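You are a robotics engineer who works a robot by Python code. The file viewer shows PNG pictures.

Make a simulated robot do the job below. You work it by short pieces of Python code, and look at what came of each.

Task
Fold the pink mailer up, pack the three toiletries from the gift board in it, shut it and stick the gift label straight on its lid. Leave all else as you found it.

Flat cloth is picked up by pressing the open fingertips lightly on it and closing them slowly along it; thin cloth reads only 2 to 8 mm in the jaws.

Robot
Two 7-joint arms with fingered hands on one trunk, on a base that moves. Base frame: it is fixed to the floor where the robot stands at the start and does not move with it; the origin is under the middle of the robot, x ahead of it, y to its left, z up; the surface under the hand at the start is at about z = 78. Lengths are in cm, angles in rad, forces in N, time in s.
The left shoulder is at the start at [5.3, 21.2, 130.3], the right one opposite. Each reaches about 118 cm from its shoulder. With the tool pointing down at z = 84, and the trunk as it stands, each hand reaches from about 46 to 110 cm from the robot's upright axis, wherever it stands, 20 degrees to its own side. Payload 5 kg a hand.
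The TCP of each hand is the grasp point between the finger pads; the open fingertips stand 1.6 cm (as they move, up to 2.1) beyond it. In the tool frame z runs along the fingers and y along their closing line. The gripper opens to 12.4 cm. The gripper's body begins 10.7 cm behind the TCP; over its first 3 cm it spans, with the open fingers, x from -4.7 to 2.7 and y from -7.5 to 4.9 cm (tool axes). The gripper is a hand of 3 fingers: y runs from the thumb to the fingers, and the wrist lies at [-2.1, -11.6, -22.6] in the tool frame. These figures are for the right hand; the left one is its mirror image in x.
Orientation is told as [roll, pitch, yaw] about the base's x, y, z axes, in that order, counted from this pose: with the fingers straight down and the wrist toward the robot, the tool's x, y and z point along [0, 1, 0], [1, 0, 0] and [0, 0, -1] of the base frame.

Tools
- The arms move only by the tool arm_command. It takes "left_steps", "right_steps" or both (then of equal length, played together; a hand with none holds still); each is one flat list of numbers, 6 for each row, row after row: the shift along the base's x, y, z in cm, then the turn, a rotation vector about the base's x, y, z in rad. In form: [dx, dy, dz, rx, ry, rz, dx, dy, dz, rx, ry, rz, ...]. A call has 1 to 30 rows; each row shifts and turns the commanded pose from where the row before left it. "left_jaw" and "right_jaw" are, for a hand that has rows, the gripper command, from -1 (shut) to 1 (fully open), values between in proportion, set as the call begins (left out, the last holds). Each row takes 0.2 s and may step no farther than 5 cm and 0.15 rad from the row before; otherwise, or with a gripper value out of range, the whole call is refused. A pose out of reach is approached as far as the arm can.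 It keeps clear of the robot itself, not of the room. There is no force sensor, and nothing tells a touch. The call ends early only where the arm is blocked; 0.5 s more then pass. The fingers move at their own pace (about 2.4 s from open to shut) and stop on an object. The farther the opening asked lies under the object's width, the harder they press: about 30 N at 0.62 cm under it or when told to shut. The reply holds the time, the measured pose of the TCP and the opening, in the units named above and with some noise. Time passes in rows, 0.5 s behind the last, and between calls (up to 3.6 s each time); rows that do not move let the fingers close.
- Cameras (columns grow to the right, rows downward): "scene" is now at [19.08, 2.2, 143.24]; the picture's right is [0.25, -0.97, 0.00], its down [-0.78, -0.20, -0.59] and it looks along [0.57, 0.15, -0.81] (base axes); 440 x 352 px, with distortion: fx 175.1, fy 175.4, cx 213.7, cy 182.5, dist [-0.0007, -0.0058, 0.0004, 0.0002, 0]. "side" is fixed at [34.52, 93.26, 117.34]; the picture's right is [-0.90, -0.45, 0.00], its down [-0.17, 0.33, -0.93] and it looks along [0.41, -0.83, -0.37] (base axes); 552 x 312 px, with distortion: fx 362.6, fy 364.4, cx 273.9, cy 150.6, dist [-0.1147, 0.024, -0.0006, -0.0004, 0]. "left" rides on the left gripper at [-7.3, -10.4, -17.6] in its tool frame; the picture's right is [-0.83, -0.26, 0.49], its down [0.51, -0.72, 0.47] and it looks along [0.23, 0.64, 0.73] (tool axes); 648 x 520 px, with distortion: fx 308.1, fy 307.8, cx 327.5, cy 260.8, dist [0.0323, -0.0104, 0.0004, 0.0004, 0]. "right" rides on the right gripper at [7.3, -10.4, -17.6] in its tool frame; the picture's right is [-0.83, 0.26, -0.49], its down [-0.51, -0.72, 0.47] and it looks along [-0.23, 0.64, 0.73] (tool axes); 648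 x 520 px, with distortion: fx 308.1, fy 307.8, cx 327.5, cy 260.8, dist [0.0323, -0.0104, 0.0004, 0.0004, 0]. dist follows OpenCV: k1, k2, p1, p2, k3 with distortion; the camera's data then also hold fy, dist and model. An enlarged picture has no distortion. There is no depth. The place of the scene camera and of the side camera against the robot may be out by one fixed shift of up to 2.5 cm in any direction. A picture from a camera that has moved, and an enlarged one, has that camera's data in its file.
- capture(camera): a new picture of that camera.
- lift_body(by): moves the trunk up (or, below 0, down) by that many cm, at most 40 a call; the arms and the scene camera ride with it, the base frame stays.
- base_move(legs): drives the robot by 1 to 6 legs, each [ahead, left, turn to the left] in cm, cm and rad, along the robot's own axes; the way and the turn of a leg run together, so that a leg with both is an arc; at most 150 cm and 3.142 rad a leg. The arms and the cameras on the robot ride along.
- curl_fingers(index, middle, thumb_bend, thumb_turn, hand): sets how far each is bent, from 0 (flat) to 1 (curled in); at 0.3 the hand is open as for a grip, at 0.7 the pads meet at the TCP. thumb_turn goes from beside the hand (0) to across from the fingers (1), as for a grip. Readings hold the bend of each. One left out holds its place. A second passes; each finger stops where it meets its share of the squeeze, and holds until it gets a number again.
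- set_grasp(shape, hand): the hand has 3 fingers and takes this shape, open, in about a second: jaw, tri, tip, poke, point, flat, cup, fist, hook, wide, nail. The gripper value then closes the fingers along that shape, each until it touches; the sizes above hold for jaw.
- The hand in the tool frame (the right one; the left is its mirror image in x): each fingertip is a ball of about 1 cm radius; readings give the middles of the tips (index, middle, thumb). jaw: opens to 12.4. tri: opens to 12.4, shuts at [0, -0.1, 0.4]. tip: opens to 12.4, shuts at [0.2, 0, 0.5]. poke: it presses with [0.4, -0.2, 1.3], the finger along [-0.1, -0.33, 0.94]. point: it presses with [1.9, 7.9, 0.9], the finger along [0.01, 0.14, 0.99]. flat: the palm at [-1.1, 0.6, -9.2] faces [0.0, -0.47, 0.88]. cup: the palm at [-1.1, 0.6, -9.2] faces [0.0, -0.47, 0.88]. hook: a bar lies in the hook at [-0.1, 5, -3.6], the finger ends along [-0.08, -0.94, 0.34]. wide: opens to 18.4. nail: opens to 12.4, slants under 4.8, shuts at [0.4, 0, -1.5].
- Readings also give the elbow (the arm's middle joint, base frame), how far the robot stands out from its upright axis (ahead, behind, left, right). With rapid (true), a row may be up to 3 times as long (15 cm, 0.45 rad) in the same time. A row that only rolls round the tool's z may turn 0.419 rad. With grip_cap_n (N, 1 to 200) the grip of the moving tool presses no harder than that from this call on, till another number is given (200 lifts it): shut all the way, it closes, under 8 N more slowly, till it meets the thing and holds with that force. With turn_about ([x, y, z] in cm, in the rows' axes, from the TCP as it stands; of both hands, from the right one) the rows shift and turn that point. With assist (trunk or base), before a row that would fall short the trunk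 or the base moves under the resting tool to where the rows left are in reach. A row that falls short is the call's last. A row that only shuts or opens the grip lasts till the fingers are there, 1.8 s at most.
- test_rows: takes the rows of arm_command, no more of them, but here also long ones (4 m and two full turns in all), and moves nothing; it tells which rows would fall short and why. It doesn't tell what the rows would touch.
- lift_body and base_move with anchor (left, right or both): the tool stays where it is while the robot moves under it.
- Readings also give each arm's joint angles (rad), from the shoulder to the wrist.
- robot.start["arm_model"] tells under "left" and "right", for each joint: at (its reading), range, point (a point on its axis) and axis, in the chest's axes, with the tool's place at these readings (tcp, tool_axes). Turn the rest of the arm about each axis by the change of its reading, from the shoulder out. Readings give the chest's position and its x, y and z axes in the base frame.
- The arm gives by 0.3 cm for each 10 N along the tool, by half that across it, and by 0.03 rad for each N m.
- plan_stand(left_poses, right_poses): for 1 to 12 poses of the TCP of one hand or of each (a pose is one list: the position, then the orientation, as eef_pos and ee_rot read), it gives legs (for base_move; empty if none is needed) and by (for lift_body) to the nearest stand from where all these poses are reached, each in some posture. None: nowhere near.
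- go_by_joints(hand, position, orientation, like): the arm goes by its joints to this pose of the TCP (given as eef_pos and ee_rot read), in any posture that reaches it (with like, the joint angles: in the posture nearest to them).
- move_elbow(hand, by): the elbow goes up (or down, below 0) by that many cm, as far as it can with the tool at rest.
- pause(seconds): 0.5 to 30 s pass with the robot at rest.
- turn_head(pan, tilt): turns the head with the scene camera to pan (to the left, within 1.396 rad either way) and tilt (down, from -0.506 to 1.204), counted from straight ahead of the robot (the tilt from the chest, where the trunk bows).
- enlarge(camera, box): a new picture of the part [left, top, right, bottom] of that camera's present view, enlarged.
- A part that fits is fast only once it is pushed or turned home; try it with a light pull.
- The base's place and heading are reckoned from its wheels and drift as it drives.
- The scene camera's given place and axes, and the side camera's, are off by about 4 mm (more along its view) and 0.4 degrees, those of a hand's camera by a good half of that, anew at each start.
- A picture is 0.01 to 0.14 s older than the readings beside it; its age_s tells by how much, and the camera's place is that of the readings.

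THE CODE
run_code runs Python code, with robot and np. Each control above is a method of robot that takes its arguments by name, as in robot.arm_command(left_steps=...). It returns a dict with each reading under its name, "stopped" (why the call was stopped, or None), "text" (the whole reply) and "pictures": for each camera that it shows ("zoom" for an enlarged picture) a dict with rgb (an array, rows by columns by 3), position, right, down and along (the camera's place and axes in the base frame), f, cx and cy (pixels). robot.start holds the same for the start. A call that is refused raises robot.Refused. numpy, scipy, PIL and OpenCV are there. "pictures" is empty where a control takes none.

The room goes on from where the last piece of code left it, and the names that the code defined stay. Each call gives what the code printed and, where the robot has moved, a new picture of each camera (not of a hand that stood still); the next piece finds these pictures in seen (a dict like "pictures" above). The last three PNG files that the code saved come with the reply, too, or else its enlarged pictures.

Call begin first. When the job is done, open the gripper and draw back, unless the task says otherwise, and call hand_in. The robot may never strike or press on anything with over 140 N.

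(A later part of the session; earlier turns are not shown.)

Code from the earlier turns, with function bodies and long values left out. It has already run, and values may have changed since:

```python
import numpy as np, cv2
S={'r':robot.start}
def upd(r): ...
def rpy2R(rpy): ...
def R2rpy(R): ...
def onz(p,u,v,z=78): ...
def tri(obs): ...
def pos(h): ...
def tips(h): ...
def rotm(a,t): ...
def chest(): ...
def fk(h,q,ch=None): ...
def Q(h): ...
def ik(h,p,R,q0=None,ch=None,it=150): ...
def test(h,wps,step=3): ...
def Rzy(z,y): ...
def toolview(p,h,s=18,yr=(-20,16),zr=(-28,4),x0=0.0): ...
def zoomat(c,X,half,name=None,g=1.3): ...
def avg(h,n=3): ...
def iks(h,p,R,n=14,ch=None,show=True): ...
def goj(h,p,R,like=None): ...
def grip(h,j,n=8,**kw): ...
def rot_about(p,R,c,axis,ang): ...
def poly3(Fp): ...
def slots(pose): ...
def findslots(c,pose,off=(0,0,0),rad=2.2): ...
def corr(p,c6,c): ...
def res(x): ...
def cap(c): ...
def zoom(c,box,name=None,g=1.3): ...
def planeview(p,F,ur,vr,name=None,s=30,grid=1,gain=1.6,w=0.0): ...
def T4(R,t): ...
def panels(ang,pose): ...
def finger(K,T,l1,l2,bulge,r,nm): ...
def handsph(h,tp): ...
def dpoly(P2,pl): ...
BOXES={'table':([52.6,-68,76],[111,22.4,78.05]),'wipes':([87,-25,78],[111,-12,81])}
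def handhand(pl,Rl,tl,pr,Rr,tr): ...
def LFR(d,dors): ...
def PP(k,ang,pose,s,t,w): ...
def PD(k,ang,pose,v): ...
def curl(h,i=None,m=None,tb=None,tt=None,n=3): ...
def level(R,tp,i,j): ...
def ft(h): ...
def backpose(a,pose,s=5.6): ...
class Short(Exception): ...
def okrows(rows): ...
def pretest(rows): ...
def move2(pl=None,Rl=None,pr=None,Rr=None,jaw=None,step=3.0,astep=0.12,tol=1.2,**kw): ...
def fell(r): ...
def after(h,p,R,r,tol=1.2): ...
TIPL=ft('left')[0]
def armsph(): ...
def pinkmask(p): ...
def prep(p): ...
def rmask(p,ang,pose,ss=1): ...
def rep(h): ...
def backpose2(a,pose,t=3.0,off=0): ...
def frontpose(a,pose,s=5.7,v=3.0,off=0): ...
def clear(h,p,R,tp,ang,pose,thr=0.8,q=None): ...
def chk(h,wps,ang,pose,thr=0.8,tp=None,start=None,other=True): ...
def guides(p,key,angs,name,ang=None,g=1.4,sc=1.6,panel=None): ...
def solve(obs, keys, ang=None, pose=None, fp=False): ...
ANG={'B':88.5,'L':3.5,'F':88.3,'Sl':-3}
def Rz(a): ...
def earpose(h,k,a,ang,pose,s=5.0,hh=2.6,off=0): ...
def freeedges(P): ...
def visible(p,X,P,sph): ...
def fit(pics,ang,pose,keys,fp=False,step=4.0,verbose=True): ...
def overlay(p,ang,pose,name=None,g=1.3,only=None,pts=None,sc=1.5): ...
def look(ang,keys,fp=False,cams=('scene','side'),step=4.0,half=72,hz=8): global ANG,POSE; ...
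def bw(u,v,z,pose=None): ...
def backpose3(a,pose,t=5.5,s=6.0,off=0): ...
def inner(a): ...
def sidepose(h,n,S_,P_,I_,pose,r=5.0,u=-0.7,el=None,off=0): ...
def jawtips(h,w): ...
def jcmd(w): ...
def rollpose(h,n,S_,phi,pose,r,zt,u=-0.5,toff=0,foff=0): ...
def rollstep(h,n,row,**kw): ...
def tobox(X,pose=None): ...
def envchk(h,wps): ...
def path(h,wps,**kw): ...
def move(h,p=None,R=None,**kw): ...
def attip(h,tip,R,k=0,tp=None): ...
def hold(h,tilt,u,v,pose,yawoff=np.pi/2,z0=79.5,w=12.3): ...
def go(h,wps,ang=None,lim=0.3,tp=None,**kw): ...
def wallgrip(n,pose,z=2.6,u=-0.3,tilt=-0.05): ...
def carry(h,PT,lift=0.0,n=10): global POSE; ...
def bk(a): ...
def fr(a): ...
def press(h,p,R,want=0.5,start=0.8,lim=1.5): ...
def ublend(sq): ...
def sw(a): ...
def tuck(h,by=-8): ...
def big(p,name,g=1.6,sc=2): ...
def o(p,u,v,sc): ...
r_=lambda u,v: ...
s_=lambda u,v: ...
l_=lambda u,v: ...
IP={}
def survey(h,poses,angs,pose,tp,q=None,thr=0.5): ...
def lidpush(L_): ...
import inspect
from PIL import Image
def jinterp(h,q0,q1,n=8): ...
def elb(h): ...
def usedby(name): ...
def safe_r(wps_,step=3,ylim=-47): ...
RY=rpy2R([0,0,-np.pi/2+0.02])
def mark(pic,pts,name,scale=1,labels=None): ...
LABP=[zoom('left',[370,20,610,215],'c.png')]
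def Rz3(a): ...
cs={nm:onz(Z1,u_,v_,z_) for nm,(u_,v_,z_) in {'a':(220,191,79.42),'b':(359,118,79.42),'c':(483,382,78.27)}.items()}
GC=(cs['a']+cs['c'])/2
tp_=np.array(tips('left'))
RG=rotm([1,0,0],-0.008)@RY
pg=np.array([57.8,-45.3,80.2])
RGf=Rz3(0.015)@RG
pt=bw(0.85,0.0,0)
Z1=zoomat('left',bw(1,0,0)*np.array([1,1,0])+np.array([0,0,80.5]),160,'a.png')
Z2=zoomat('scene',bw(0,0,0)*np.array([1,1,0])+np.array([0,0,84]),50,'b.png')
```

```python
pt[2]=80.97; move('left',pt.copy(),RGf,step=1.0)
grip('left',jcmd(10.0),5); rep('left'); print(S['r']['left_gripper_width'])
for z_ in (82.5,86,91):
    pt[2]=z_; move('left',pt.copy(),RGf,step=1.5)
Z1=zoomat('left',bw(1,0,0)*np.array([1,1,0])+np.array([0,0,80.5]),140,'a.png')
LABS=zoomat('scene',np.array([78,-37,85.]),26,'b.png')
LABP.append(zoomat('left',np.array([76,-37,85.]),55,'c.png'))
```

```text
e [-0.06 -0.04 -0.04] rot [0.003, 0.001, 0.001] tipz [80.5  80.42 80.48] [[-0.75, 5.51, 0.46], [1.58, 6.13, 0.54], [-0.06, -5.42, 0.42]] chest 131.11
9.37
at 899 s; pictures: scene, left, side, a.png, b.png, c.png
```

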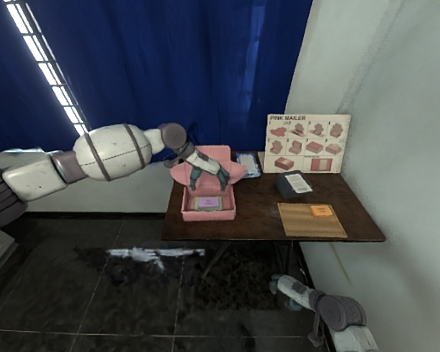

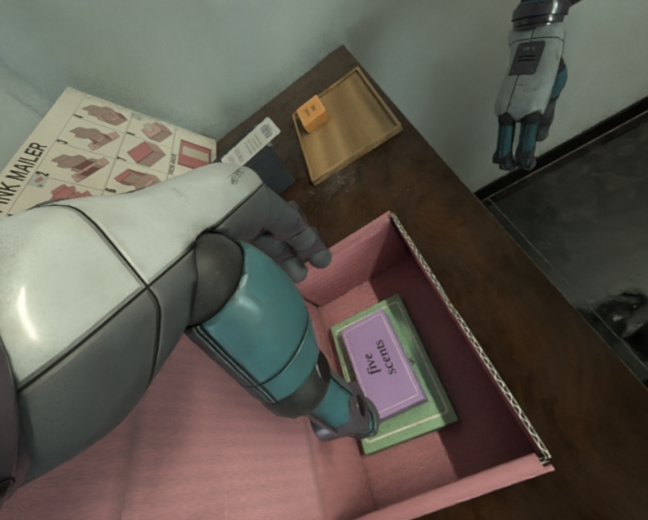

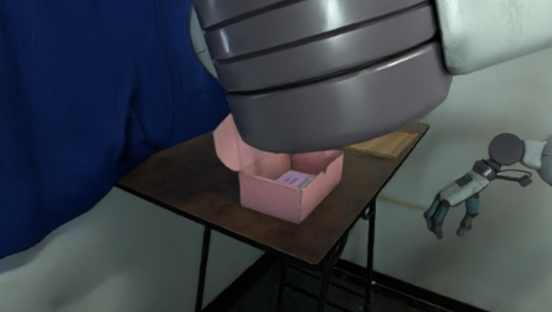

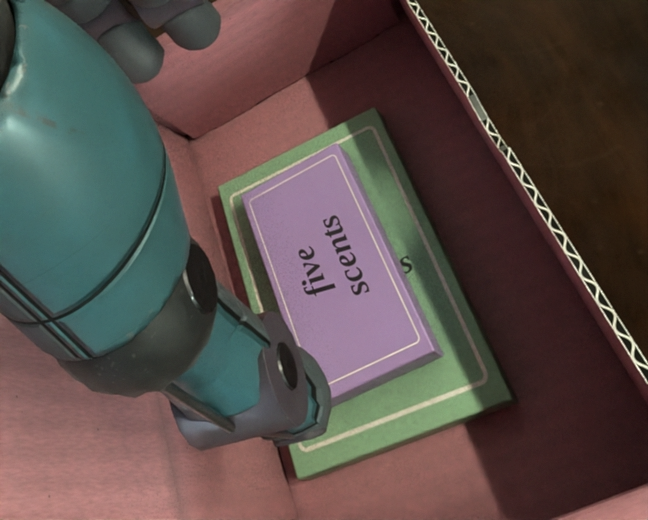

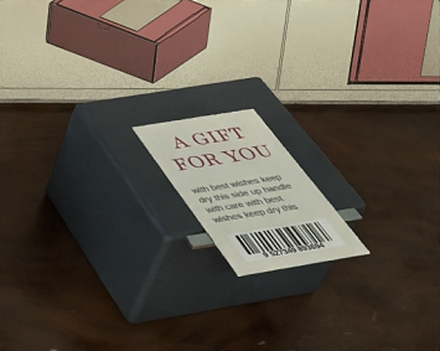

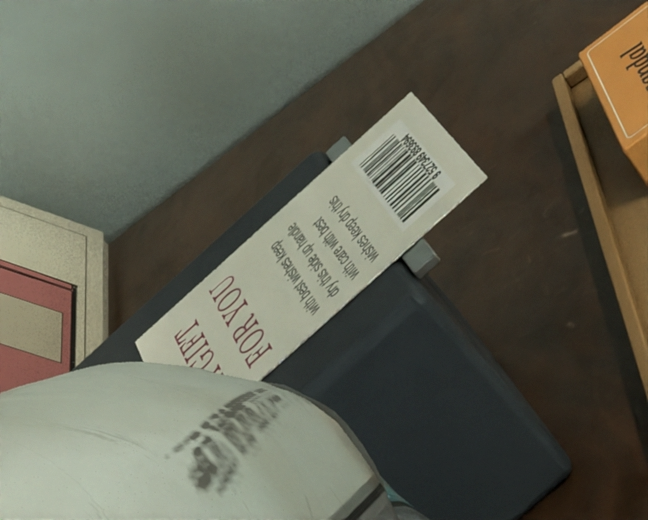

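```python
obsL={'FL':[(LABP[0],125,229),(LABS,132.5,126.5)],
      'FR':[(LABP[0],291,87),(LABS,255,109),(LABP[1],135,342)],
      'NR':[(LABP[0],592,154),(LABS,370,254),(LABP[1],411,92)],
      'NL':[(LABP[0],365,341),(LABS,238,277),(LABP[1],487,178)]}
LC={}
for k_,ob in obsL.items():
    r_3=tri(ob); print(k_,r_3); LC[k_]=np.array(r_3[0] if isinstance(r_3,tuple) else r_3)
for a_,b_ in (('FL','FR'),('NL','NR'),('NL','FL'),('NR','FR')):
    d_=LC[b_]-LC[a_]; print(a_,b_,round(np.linalg.norm(d_),2),round(np.arctan2(d_[1],d_[0]),3))
for nm,(u_,v_) in {'pa':(243,198),'pb':(337,144),'pc':(437,348)}.items():
    X_=onz(Z1,u_,v_,80.85); print(nm,np.round(X_,2),np.round(tobox(X_),2))
```

```text
FL (array([ 81.96, -32.83,  85.25]), [0.01, 0.01])
FR (array([ 83.39, -40.28,  85.23]), [0.12, 0.08, 0.2])
NR (array([ 72.21, -42.59,  85.33]), [0.19, 0.06, 0.21])
NL (array([ 70.58, -35.17,  85.29]), [0.15, 0.06, 0.18])
FL FR 7.59 -1.381
NL NR 7.6 -1.355
NL FL 11.62 0.202
NR FR 11.42 0.203
pa [71.66 -0.43 80.85] [ 3.4  -4.12  2.7 ]
pb [66.85 -0.78 80.85] [-1.43 -4.27  2.7 ]
pc [66.26  7.99 80.85] [-1.66  4.51  2.7 ]
at 899 s; pictures: none, as the robot has not moved
```

```python
BOXES['label']=([70.5,-42.7,85.0],[83.5,-32.7,85.6])
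upd(robot.set_grasp(shape='jaw',hand='left'))
RG=rotm([1,0,0],-0.012)@RY
go('left',[(np.array([66,-4,91.5]),RG),(np.array([62,-25,91.]),RG),(np.array([63,-42,90.]),RG),(np.array([65.0,-45.7,86.]),RG)],step=3,jaw=jcmd(8.3))
rep('left'); print(S['r']['left_gripper_width'])
Z1=zoomat('left',np.array([65,-45.6,79.5]),110,'a.png')
tp_=np.array(tips('left'))
oi=[k for k in IP if k[0]=='o']
mark(Z1,[IP[k] for k in oi]+[np.r_[t_[:2],78.55] for t_ in tp_],'a.png',1,oi+['I','M','T'])
Z2=zoomat('scene',np.array([65,-45.6,79.5]),30,'b.png')
mark(Z2,[IP[k] for k in oi]+[np.r_[t_[:2],78.55] for t_ in tp_],'b.png',1,oi+['I','M','T'])
```

```text
e [-0.23  0.15  0.16] rot [0.002, 0.003, -0.0] tipz [85.72 85.76 85.72] [[-0.87, 5.13, 0.49], [1.6, 5.18, 0.45], [-0.02, -5.19, 0.39]] chest 131.07
8.34
at 905 s; pictures: scene, left, side, a.png, b.png
```

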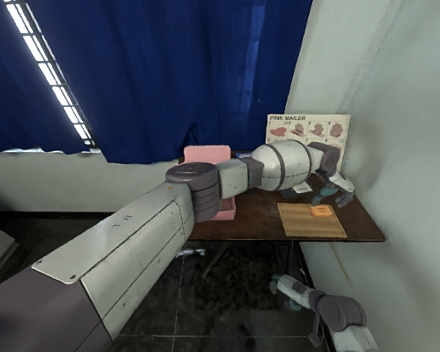

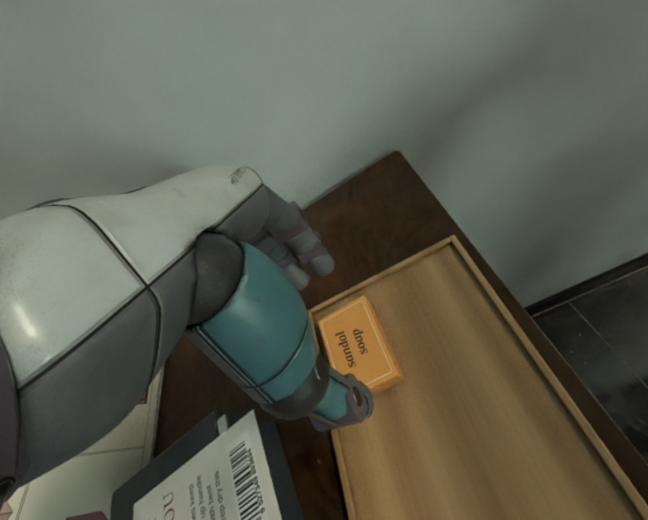

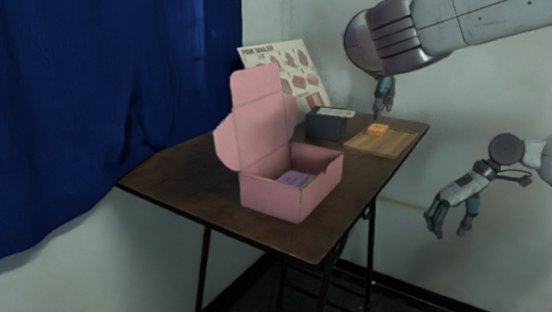

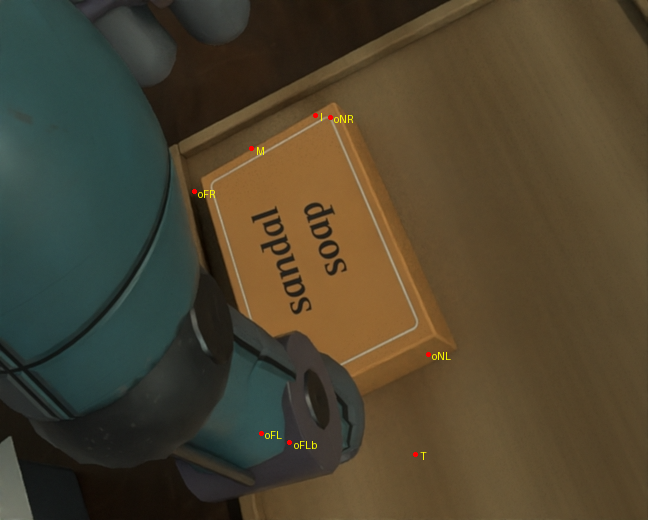

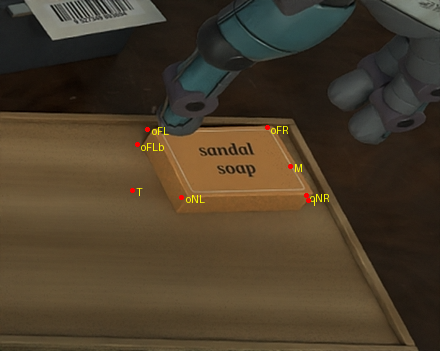

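```python
cs={nm:onz(Z1,u_,v_,z_) for nm,(u_,v_,z_) in {'NR':(335,102,80.3),'FR':(201,180,80.3),'NL':(437,334,80.3),'NLb':(458,346,78.55)}.items()}
for k_,v_ in cs.items(): print(k_,np.round(v_,2))
oc=(cs['FR']+cs['NL'])/2; print(oc)
pg=np.array([oc[0]-0.3,oc[1]+0.1,80.2])
for z_ in (82.7,81.2,80.5,80.25):
    pg[2]=z_; move('left',pg.copy(),RG,step=1.2); rep('left')
print(np.round(tips('left'),2))
grip('left',jcmd(6.4),5,grip_cap_n=7); rep('left'); print(S['r']['left_gripper_width'])
grip('left',-1,4,grip_cap_n=12); rep('left'); print(S['r']['left_gripper_width'])
print(np.round(tips('left'),2)); print(pos('left'))
move('left',pg+np.array([0,0,0.8]),RG,step=0.4); rep('left')
move('left',pg+np.array([-1,0,2.8]),RG,step=0.8); rep('left'); print(S['r']['left_gripper_width'])
Z1=zoomat('left',np.array([64,-45.6,82]),130,'a.png')
Z2=zoomat('scene',np.array([64,-45.6,80.5]),30,'b.png')
```

```text
NR [ 62.83 -49.69  80.3 ]
FR [ 67.76 -49.47  80.3 ]
NL [ 62.57 -42.3   80.3 ]
NLb [ 62.56 -42.36  78.55]
[ 65.17 -45.89  80.3 ]
  e [-0.19  0.15  0.21] rot [-0.0, 0.003, -0.0] tipz [82.48 82.52 82.46] [[-0.87, 5.13, 0.49], [1.6, 5.18, 0.45], [-0.02, -5.19, 0.39]] chest 131.07
  e [-0.25  0.09  0.17] rot [-0.0, 0.003, -0.0] tipz [80.94 80.98 80.92] [[-0.87, 5.13, 0.49], [1.6, 5.18, 0.45], [-0.02, -5.19, 0.39]] chest 131.04
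  e [-0.12  0.17  0.  ] rot [-0.0, 0.003, -0.0] tipz [80.07 80.11 80.05] [[-0.87, 5.13, 0.49], [1.6, 5.18, 0.45], [-0.02, -5.19, 0.39]] chest 131.04
  e [-0.21  0.03  0.01] rot [-0.0, 0.003, -0.0] tipz [79.83 79.87 79.81] [[-0.87, 5.13, 0.49], [1.6, 5.18, 0.45], [-0.02, -5.19, 0.39]] chest 131.04
[[ 63.89 -50.91  79.83]
 [ 66.36 -50.91  79.87]
 [ 64.54 -40.58  79.81]]
  e [-0.21  0.03  0.01] rot [0.002, 0.003, -0.0] tipz [79.86 79.8  79.82] [[-0.89, 4.39, 0.45], [1.59, 4.48, 0.5], [-0.02, -4.75, 0.39]] chest 131.04
7.15
  e [-0.2   0.04  0.  ] rot [0.002, 0.003, -0.0] tipz [79.85 79.83 79.86] [[-0.89, 4.39, 0.45], [1.6, 4.43, 0.46], [-0.04, -4.64, 0.34]] chest 131.04
6.99
[[ 63.86 -50.16  79.85]
 [ 66.35 -50.15  79.83]
 [ 64.54 -41.11  79.86]]
[ 64.67 -45.75  80.25]
  e [-0.12 -0.    0.02] rot [0.002, 0.003, -0.0] tipz [80.67 80.65 80.68] [[-0.89, 4.39, 0.45], [1.6, 4.43, 0.46], [-0.04, -4.64, 0.34]] chest 131.04
  e [-0.17  0.03  0.13] rot [-0.0, 0.003, -0.0] tipz [82.79 82.77 82.78] [[-0.89, 4.39, 0.45], [1.6, 4.43, 0.46], [-0.04, -4.64, 0.34]] chest 131.04
6.98
at 914 s; pictures: scene, left, side, a.png, b.png
```

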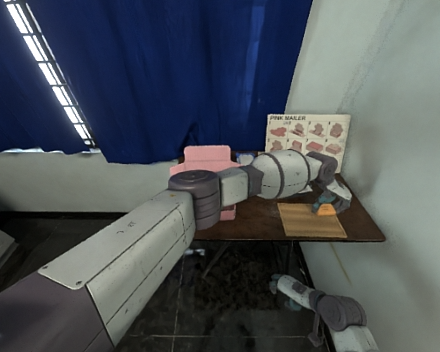

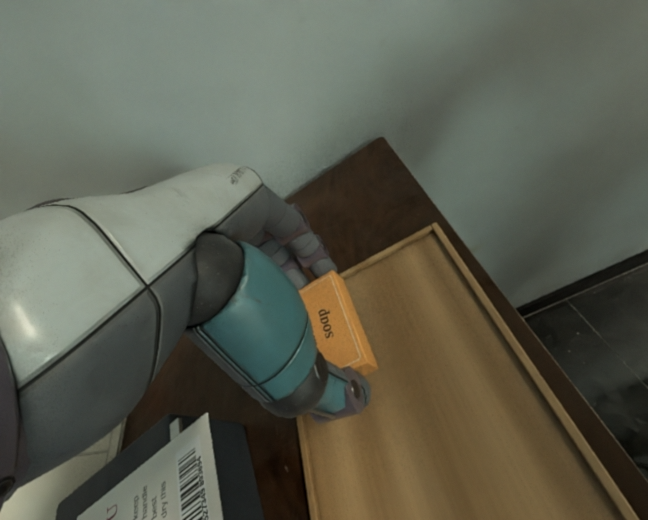

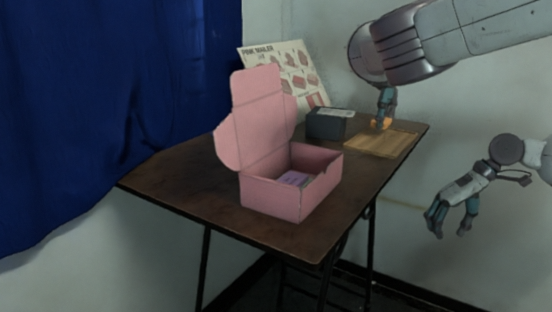

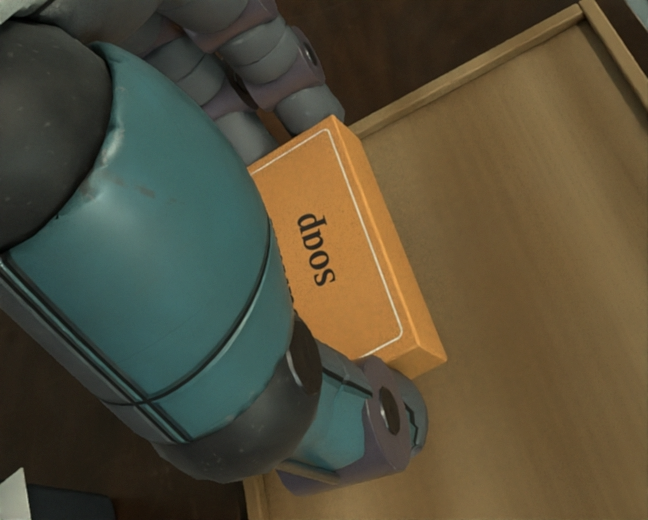

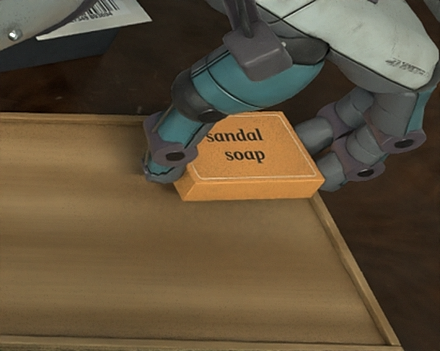

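```python
RGf=Rz3(0.01)@RG
pt=bw(0.38,0.1,0); pt[2]=89
go('left',[(np.array([62.5,-43,86.]),RG),(np.array([62,-22,89.]),RGf),(np.array([67,-6,89.]),RGf),(pt.copy(),RGf)],step=2.0)
rep('left')
for z_ in (86,83.6,82.9,82.55,82.3):
    pt[2]=z_
    move('left',pt.copy(),RGf,step=1.2); rep('left')
Z1=zoomat('left',bw(1,0,0)*np.array([1,1,0])+np.array([0,0,81.5]),160,'a.png')
Z2=zoomat('scene',bw(0,0,0)*np.array([1,1,0])+np.array([0,0,84]),50,'b.png')
```

```text
e [0.06 0.08 0.  ] rot [-0.006, -0.001, -0.003] tipz [88.63 88.62 88.58] [[-0.89, 4.39, 0.45], [1.6, 4.43, 0.46], [-0.04, -4.64, 0.34]] chest 131.05
  e [-0.08  0.02 -0.1 ] rot [-0.002, -0.001, -0.002] tipz [85.51 85.5  85.5 ] [[-0.89, 4.39, 0.45], [1.6, 4.43, 0.46], [-0.04, -4.64, 0.34]] chest 130.99
  e [-0.08  0.15 -0.19] rot [-0.002, -0.001, -0.0] tipz [83.02 83.01 83.01] [[-0.89, 4.39, 0.45], [1.6, 4.43, 0.46], [-0.04, -4.64, 0.34]] chest 130.99
  e [-0.16  0.1  -0.09] rot [-0.002, -0.001, -0.002] tipz [82.42 82.41 82.41] [[-0.89, 4.39, 0.45], [1.6, 4.43, 0.46], [-0.04, -4.64, 0.34]] chest 130.99
  e [-0.06  0.12  0.07] rot [-0.002, -0.001, -0.002] tipz [82.23 82.22 82.22] [[-0.89, 4.39, 0.45], [1.6, 4.43, 0.46], [-0.04, -4.64, 0.34]] chest 130.99
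  e [-0.07  0.1   0.23] rot [-0.001, -0.001, 0.001] tipz [82.14 82.13 82.13] [[-0.89, 4.39, 0.45], [1.6, 4.43, 0.46], [-0.04, -4.64, 0.34]] chest 131.02
at 924 s; pictures: scene, left, side, a.png, b.png
```

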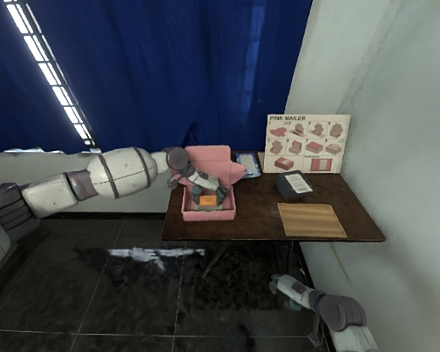

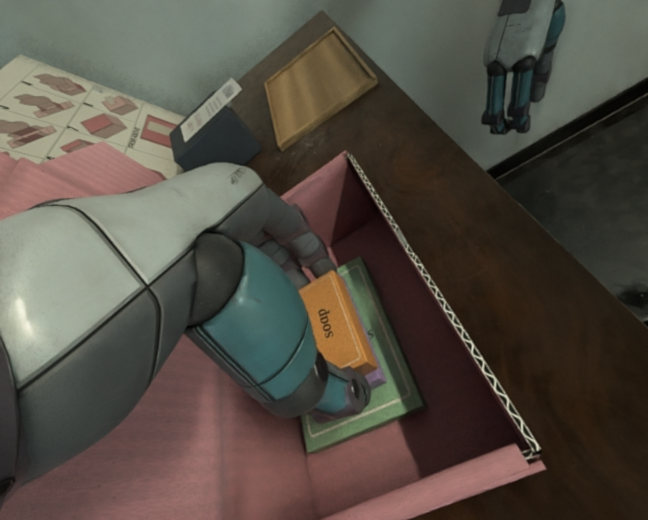

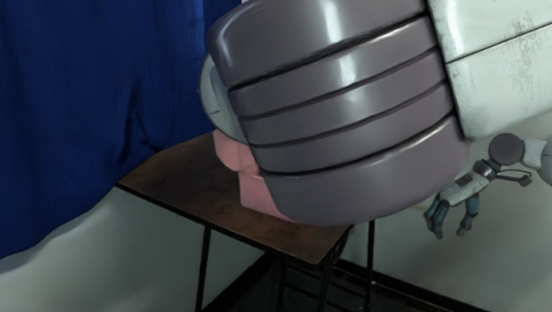

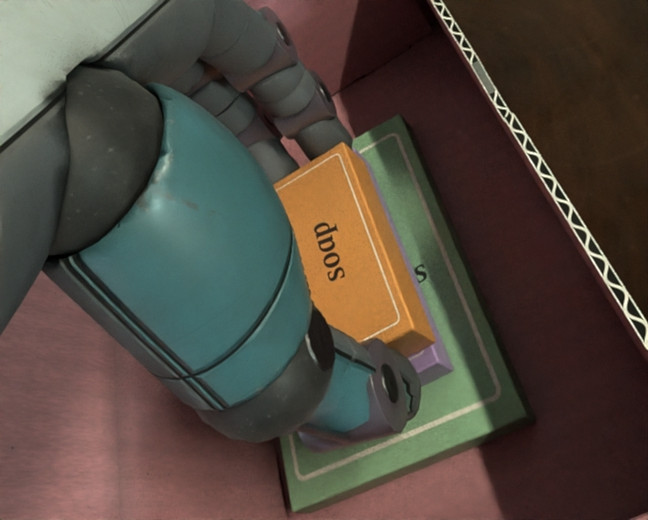

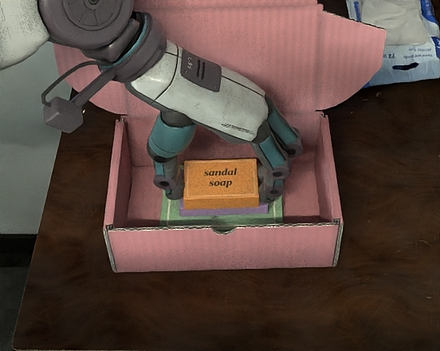

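```python
pt[2]=82.55; move('left',pt.copy(),RGf,step=1.0)
grip('left',jcmd(9.0),6); rep('left'); print(S['r']['left_gripper_width'])
for z_ in (84,87,92):
    pt[2]=z_; move('left',pt.copy(),RGf,step=1.5)
Z1=zoomat('left',bw(1,0,0)*np.array([1,1,0])+np.array([0,0,80.5]),140,'d.png')
go('left',[(np.array([62,16,96.]),rpy2R([0,0,-1.2])),(np.array([56,24,96.]),rpy2R([0,-0.2,-0.8]))],step=3)
look(ANG,['B','L','Dl','Dr','T','F'],True,cams=('scene',))
Zc=zoom('scene',[262,112,352,184],'b.png')
Image.open('d.png').save('c.png')
```

```text
e [-0.07  0.13  0.05] rot [0.0, -0.0, -0.003] tipz [82.13 82.15 82.06] [[-0.86, 5.4, 0.53], [1.54, 5.39, 0.51], [0.05, -5.62, 0.47]] chest 130.97
8.99
{'B': 86.0, 'L': -3.5, 'F': 88.0, 'Sl': 88.0, 'Fl': 89.0, 'Bl': 87.5, 'Pl': 90, 'Il': 90, 'Fr': 88.0, 'Br': 93.0, 'Sr': 89, 'Pr': 90, 'Ir': 90, 'Dl': 0.0, 'Dr': -2.0, 'T': 2.0} [68.1, 3.39, 0.04] cost 127.8
at 932 s; pictures: scene, left, side, a.png, b.png, c.png
```

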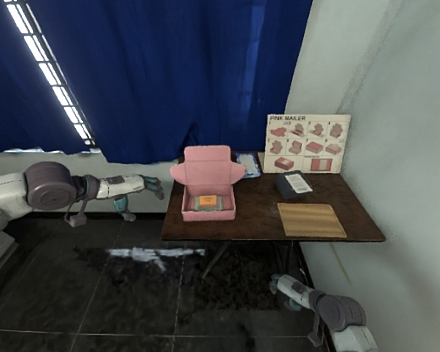

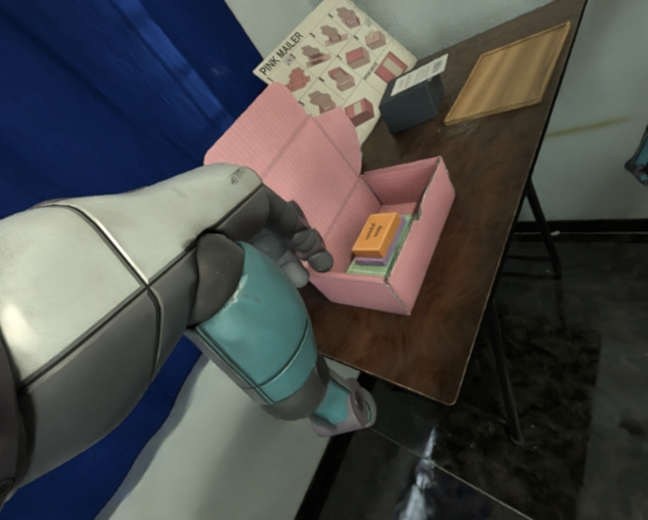

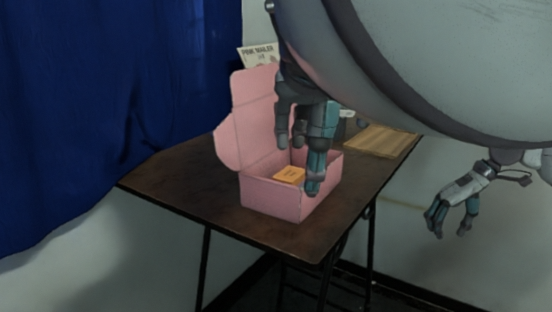

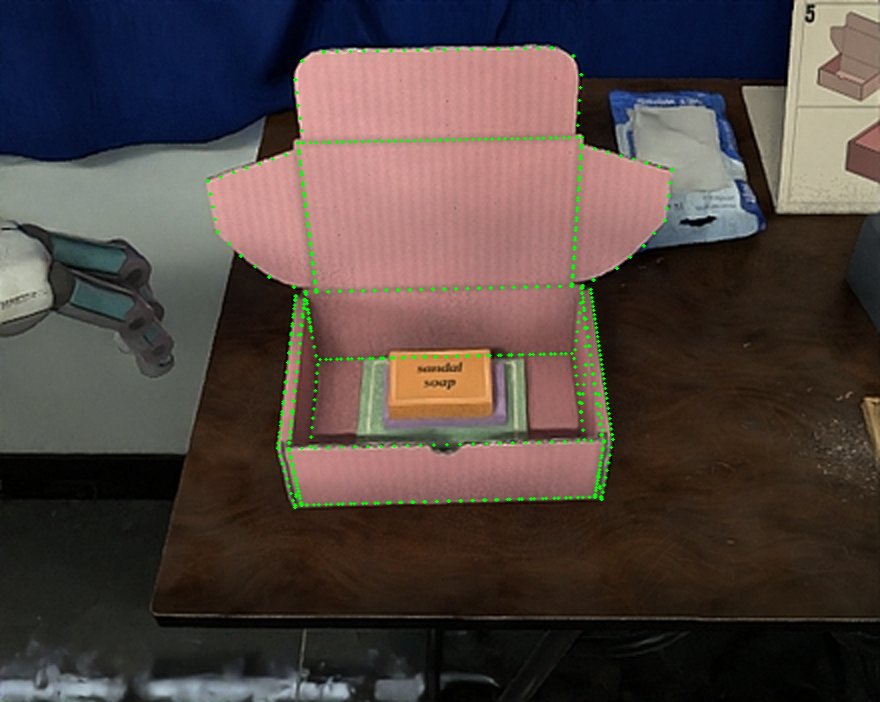

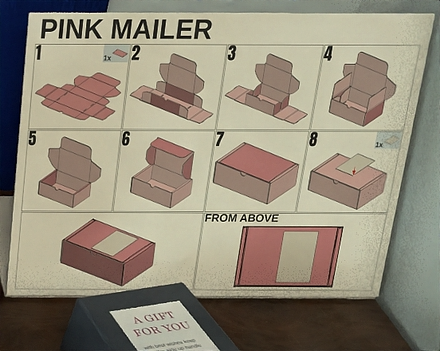

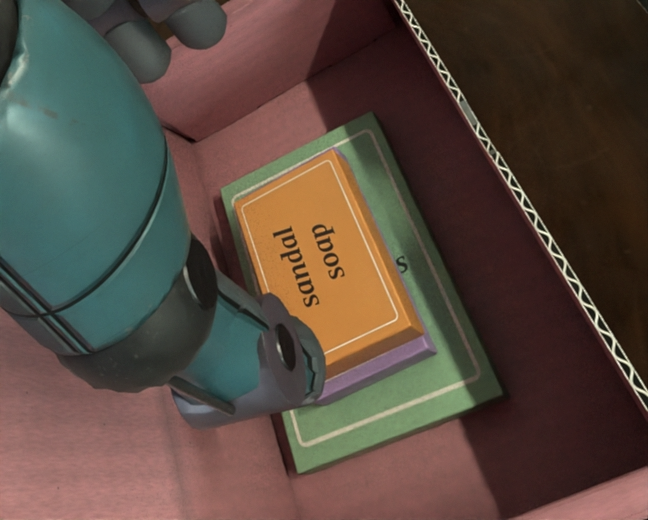

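```python
POSE=[68.1,3.5,0.04]; ANG.update({'B':84.5,'L':-1.5,'Dl':0,'Dr':0,'T':0})
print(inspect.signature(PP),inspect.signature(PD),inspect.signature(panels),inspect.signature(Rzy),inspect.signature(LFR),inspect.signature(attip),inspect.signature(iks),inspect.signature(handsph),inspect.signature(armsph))
pn=panels(ANG,POSE)
print(type(pn['Dl']), len(pn['Dl']))
for k_ in ('L','T','Dl','Dr'):
    print(k_); 
    for e_ in pn[k_]: print(np.round(np.array(e_),2).tolist())
    print('PP',np.round(PP(k_,ANG,POSE,0,0,0),2),np.round(PP(k_,ANG,POSE,1,0,0)-PP(k_,ANG,POSE,0,0,0),2),np.round(PP(k_,ANG,POSE,0,1,0)-PP(k_,ANG,POSE,0,0,0),2),np.round(PP(k_,ANG,POSE,0,0,1)-PP(k_,ANG,POSE,0,0,0),2))
print(jawtips('left',0.3),jawtips('left',4))
print(TIPL)
```

```text
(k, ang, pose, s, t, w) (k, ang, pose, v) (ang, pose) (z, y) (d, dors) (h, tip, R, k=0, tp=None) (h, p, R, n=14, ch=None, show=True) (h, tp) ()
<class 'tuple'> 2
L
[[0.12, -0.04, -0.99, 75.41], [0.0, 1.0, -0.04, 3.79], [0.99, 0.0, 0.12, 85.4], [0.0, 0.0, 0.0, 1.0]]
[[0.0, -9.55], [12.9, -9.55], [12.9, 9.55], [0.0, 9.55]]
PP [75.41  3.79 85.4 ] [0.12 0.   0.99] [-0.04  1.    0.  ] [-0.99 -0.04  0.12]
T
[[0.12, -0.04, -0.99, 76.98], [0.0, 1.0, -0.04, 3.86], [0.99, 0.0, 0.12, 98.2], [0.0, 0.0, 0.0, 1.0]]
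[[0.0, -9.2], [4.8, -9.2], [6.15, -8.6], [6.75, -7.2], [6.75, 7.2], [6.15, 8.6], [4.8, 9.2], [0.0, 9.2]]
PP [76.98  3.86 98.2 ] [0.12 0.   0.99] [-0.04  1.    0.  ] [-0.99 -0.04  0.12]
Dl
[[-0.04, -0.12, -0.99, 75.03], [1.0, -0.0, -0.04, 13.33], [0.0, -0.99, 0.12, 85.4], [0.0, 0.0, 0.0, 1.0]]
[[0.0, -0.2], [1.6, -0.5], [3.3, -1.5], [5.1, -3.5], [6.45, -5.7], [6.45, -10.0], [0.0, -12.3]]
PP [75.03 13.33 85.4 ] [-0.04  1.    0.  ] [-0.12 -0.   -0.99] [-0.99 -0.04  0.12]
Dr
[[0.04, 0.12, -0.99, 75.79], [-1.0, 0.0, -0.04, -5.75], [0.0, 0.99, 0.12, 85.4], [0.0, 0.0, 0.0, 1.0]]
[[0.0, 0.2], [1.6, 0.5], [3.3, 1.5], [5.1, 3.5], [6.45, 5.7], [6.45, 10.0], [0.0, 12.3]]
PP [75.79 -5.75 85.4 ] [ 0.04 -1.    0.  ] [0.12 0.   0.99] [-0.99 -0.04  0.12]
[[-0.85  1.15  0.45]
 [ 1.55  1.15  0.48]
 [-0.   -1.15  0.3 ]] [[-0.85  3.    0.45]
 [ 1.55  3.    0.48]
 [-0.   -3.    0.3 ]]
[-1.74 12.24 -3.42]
at 932 s; pictures: none, as the robot has not moved
```

```python
def dustpinch(k,D,s=3.7,t=8.3,tilt=0.25,thumb_in=True,ang=None,pose=None,back=0.0,h='left'):
    a=dict(ang or ANG); a[k]=D; pose=pose or POSE
    F=panels(a,pose)[k][0]
    sd=F[:3,0]; w=F[:3,2]; sg=-1 if k=='Dl' else 1
    up=F[:3,1]*sg
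    z=-up*np.cos(tilt)-sd*np.sin(tilt)
    y=-w if thumb_in else w
    R=np.column_stack([np.cross(y,z),y,z])
    c=PP(k,a,pose,s,sg*t,0)
    p=c-(0.45+back)*z-R[:,0]*(0.15 if h=='left' else -0.15)
    return p,R,a
def ikbest(h,p,R,q0):
    q_,e_=ik(h,p,R,q0); return q_,e_
RNG=np.array(robot.start['arm_model']['left']['range']); RNGr=np.array(robot.start['arm_model']['right']['range'])
for h_,k_,ti in (('left','Dr',True),('left','Dl',True),('left','Dl',False),('right','Dr',True),('right','Dr',False),('right','Dl',True)):
    print('==',h_,k_,'thumb in' if ti else 'thumb out')
    q_=np.array([1.2,0.5,-0.9,1.8,1.0,-1.5,0.0])
    for D_ in (0,40,80,115):
        p_,R_,a_=dustpinch(k_,D_,thumb_in=ti,h=h_)
        q_,e_=ik(h_,p_,R_,q_)
        f_=fk(h_,q_)
        a2=dict(a_)
        c_=clear(h_,p_,R_,jawtips(h_,0.3),a2,POSE,thr=0.3,q=q_)
        c_='; '.join(s for s in (c_ or '').split(';') if '/'+k_ not in s)
        print(D_,np.round(p_,1),np.round(R2rpy(R_),2),'e',round(e_,2),'q',np.round(q_,2),'elb',np.round(f_[2][3],0),c_)
```

```text
== left Dr thumb in
0 [77.  -9.7 94. ] [0.25 0.12 0.04] e 0.0 q [ 1.36  0.1  -1.04  1.46  0.32 -1.8   0.86] elb [ 46.  23. 106.] 
40 [74.5 -8.8 94.3] [ 0.17  0.09 -0.66] e 0.0 q [ 1.32  0.29 -1.03  1.66  0.63 -1.46  0.33] elb [ 44.  32. 105.] 
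80 [73.  -6.5 94.5] [ 0.13  0.02 -1.36] e 0.0 q [ 1.33  0.41 -1.    1.63  1.15 -1.24 -0.44] elb [ 43.  38. 106.] 
115 [73.2 -4.2 94.5] [ 0.14 -0.05 -1.96] e 0.0 q [ 1.38  0.39 -0.97  1.41  1.58 -1.41 -1.2 ] elb [ 44.  37. 108.] 
== left Dl thumb in
0 [76.  17.  94.1] [-0.25  0.12  0.04] e 0.0 q [ 1.06  0.63 -0.61  1.78  0.75 -1.43  0.79] elb [ 32.  48. 102.] 
40 [73.6 16.1 94.4] [-0.17  0.09  0.74] e 0.0 q [ 1.05  0.51 -0.67  1.89  0.31 -1.85  1.44] elb [34. 43. 99.] 
80 [72.5 13.9 94.5] [-0.13  0.02  1.44] e 0.01 q [ 1.73  0.54 -1.59  1.73  0.96 -1.97  2.61] elb [ 47.  43. 122.] 
115 [72.9 11.7 94.5] [-0.14 -0.05  2.04] e 4.26 q [ 1.91  0.31 -1.86  1.32  1.46 -1.98  2.97] elb [ 51.  33. 128.] 
== left Dl thumb out
0 [75.9 17.3 94. ] [ 0.25 -0.12 -3.1 ] e 0.01 q [ 1.76  0.41 -1.57  0.87  2.07 -1.98 -2.64] elb [ 49.  37. 122.] 
40 [73.4 16.3 94.3] [ 0.17 -0.09 -2.4 ] e 0.0 q [ 1.71  0.66 -1.51  1.24  2.19 -1.51 -1.94] elb [ 44.  48. 122.] 
80 [72.2 13.9 94.5] [ 0.13 -0.02 -1.7 ] e 0.0 q [ 1.75  0.82 -1.59  1.59  2.   -0.97 -1.18] elb [ 39.  54. 124.] 
115 [72.6 11.6 94.5] [ 0.14  0.05 -1.1 ] e 0.03 q [ 1.9   0.82 -1.8   1.79  1.43 -0.73 -0.14] elb [ 40.  54. 128.] mid_prox/T -0.2;  mid_dist/L -0.0;  mid_dist/T -0.0;  mid_prox/L 0.1; 
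== right Dr thumb in
0 [77.  -9.4 94.1] [0.25 0.12 0.04] e 0.0 q [ 1.11  0.53 -0.67  1.74  0.71 -1.44  0.77] elb [ 36. -43. 101.] 
40 [74.6 -8.6 94.4] [ 0.17  0.09 -0.66] e 0.0 q [ 1.09  0.4  -0.73  1.84  0.27 -1.85  1.42] elb [ 37. -38.  98.] 
80 [73.3 -6.5 94.5] [ 0.13  0.02 -1.36] e 0.01 q [ 1.73  0.43 -1.59  1.67  0.95 -1.97  2.59] elb [ 49. -37. 121.] 
115 [73.5 -4.3 94.5] [ 0.14 -0.05 -1.96] e 3.59 q [ 1.91  0.18 -1.86  1.25  1.47 -1.98  2.97] elb [ 53. -26. 128.] 
== right Dr thumb out
0 [77.  -9.7 94. ] [-0.25 -0.12 -3.1 ] e 0.02 q [ 1.78  0.27 -1.64  0.76  2.11 -1.98 -2.68] elb [ 52. -30. 123.] 
40 [74.5 -8.8 94.3] [-0.17 -0.09  2.48] e 0.0 q [ 1.76  0.54 -1.58  1.18  2.22 -1.5  -1.96] elb [ 47. -42. 123.] 
80 [73.  -6.5 94.5] [-0.13 -0.02  1.78] e 0.0 q [ 1.82  0.7  -1.68  1.54  2.05 -0.94 -1.2 ] elb [ 44. -49. 125.] 
115 [73.2 -4.2 94.5] [-0.14  0.05  1.18] e 0.0 q [ 2.01  0.67 -1.95  1.74  1.51 -0.63 -0.12] elb [ 45. -48. 132.] mid_prox/T -0.2;  mid_dist/L -0.0;  mid_dist/T -0.0;  mid_prox/L 0.1; 
== right Dl thumb in
0 [75.9 17.3 94. ] [-0.25  0.12  0.04] e 0.0 q [ 1.38 -0.01 -1.07  1.37  0.31 -1.77  0.85] elb [ 47. -17. 107.] 
40 [73.4 16.3 94.3] [-0.17  0.09  0.74] e 0.0 q [ 1.35  0.18 -1.06  1.59  0.62 -1.45  0.32] elb [ 46. -26. 105.] 
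80 [72.2 13.9 94.5] [-0.13  0.02  1.44] e 0.0 q [ 1.36  0.3  -1.03  1.56  1.14 -1.24 -0.46] elb [ 45. -32. 107.] 
115 [72.6 11.6 94.5] [-0.14 -0.05  2.04] e 0.0 q [ 1.41  0.27 -1.    1.34  1.56 -1.41 -1.21] elb [ 47. -31. 108.]
at 932 s; pictures: none, as the robot has not moved
```

```python
p1,R1,_=dustpinch('Dr',0,back=7.0,h='left')
p2,R2,_=dustpinch('Dr',0,h='left')
grip('left',jcmd(4),2)
go('left',[(np.array([60,8,102.]),rpy2R([0.1,0,-0.3])),(p1+np.array([-10,-1,1.]),R1),(p1,R1)],step=3,tp=jawtips('left',4))
rep('left')
look(ANG,['B','L','Dr'],False,cams=('scene','side','left'))
```

```text
e [-0.1   0.04  0.01] rot [0.002, 0.004, -0.001] tipz [ 99.71 100.3  100.8 ] [[-0.81, 2.92, 0.51], [1.65, 3.02, 0.52], [-0.06, -3.12, 0.36]] chest 130.9
{'B': 85.0, 'L': -2.0, 'F': 88.0, 'Sl': 88.0, 'Fl': 89.0, 'Bl': 87.5, 'Pl': 90, 'Il': 90, 'Fr': 88.0, 'Br': 93.0, 'Sr': 89, 'Pr': 90, 'Ir': 90, 'Dl': 0, 'Dr': -0.5, 'T': 0} [68.1, 3.5, 0.04] cost 344.9
at 938 s; pictures: scene, left, side, a.png, b.png, c.png
```

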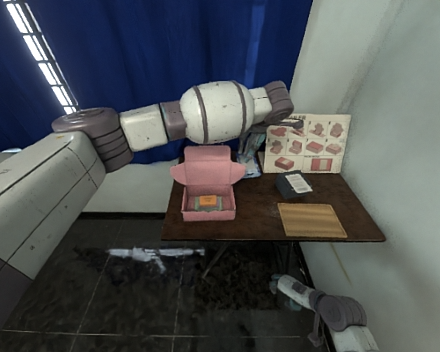

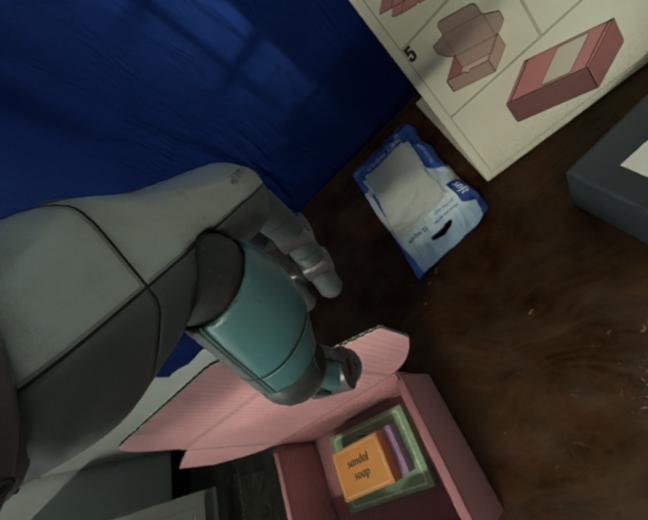

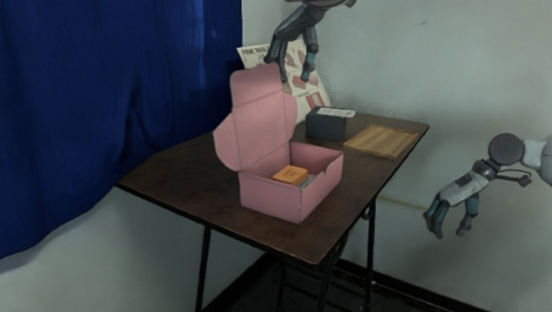

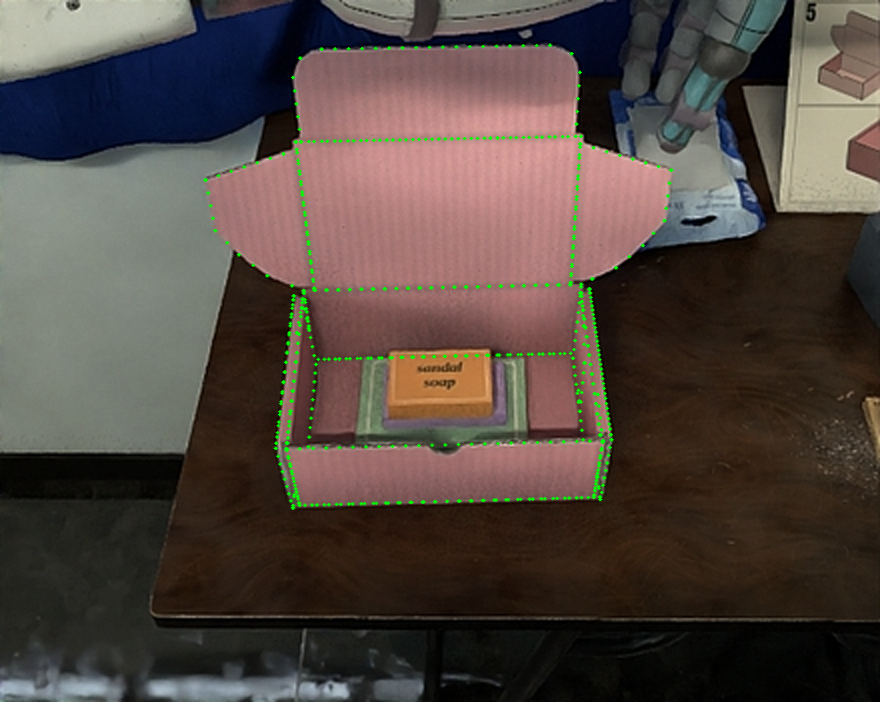

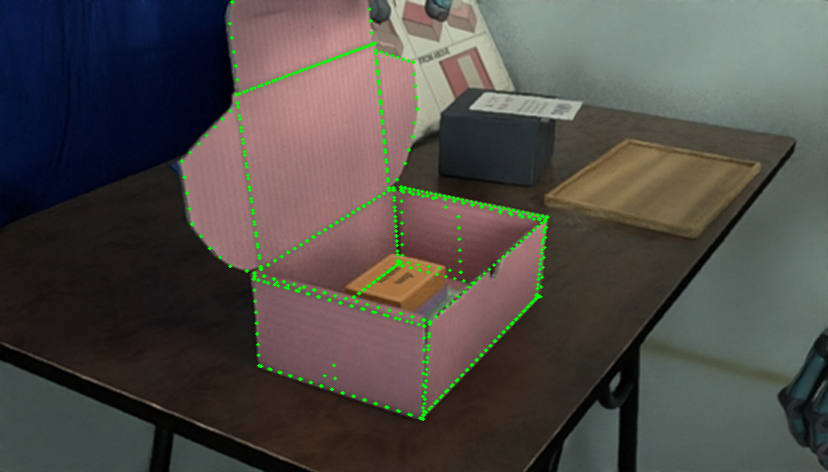

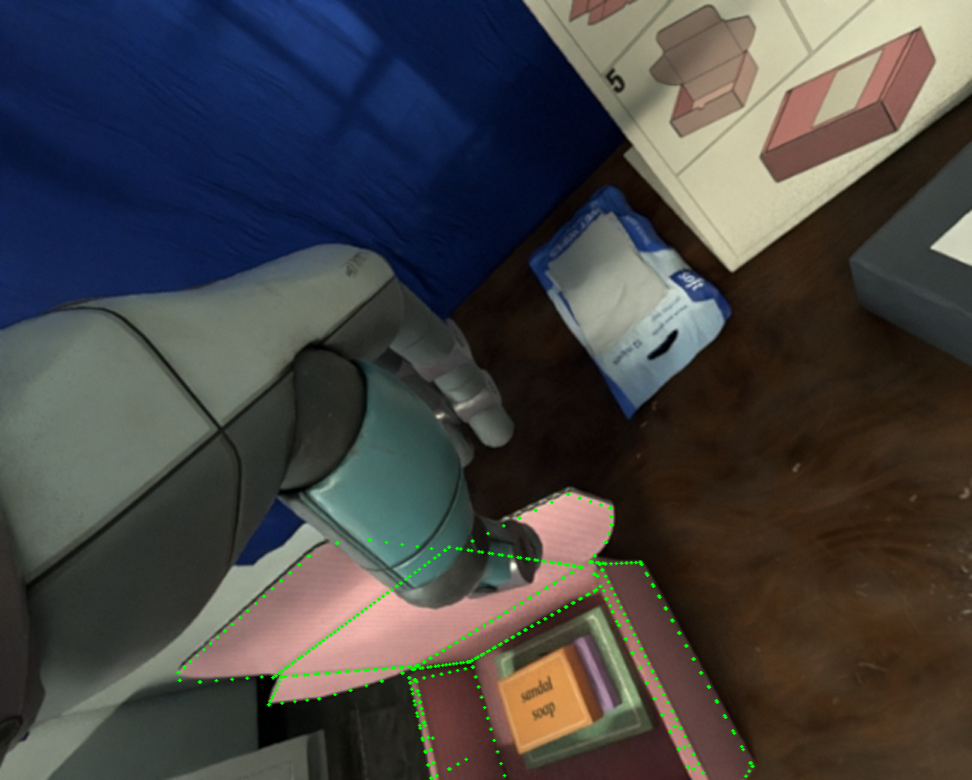

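```python
p2,R2,_=dustpinch('Dr',0,h='left')
move('left',p2,R2,step=1.5); rep('left')
grip('left',-1,8,grip_cap_n=22); rep('left'); print(S['r']['left_gripper_width'])
A0=dict(ANG); PS0=list(POSE)
def dustturn(h,k,Ds,**kw):
    wps_=[dustpinch(k,D_,h=h,ang=A0,pose=PS0,**kw)[:2] for D_ in Ds]
    path(h,wps_,step=1.0,astep=0.09); rep(h)
dustturn('left','Dr',np.arange(5,51,5))
ANG['Dr']=45
look(ANG,['B','L','Dr'],True,cams=('scene','side'))
```

```text
e [-0.2   0.11 -0.1 ] rot [0.0, -0.002, -0.005] tipz [92.9  93.48 93.95] [[-0.81, 2.92, 0.51], [1.65, 3.02, 0.52], [-0.06, -3.12, 0.36]] chest 131.24
  e [-0.15  0.1  -0.1 ] rot [0.0, -0.004, -0.005] tipz [93.28 93.9  93.83] [[-0.81, 0.72, 0.39], [1.66, 0.48, 0.41], [0.01, -1.11, 0.25]] chest 131.24
0.0
  e [-0.13 -0.03  0.07] rot [-0.0, 0.001, 0.0] tipz [93.72 94.33 94.23] [[-0.9, 0.85, 0.56], [1.49, 0.42, 0.35], [-0.15, -1.01, 0.31]] chest 130.99
{'B': 86.0, 'L': -4.0, 'F': 88.0, 'Sl': 88.0, 'Fl': 89.0, 'Bl': 87.5, 'Pl': 90, 'Il': 90, 'Fr': 88.0, 'Br': 93.0, 'Sr': 89, 'Pr': 90, 'Ir': 90, 'Dl': 0, 'Dr': 17.0, 'T': 0} [69.9, 6.06, -0.252] cost 157.5
at 945 s; pictures: scene, left, side, a.png, b.png
```

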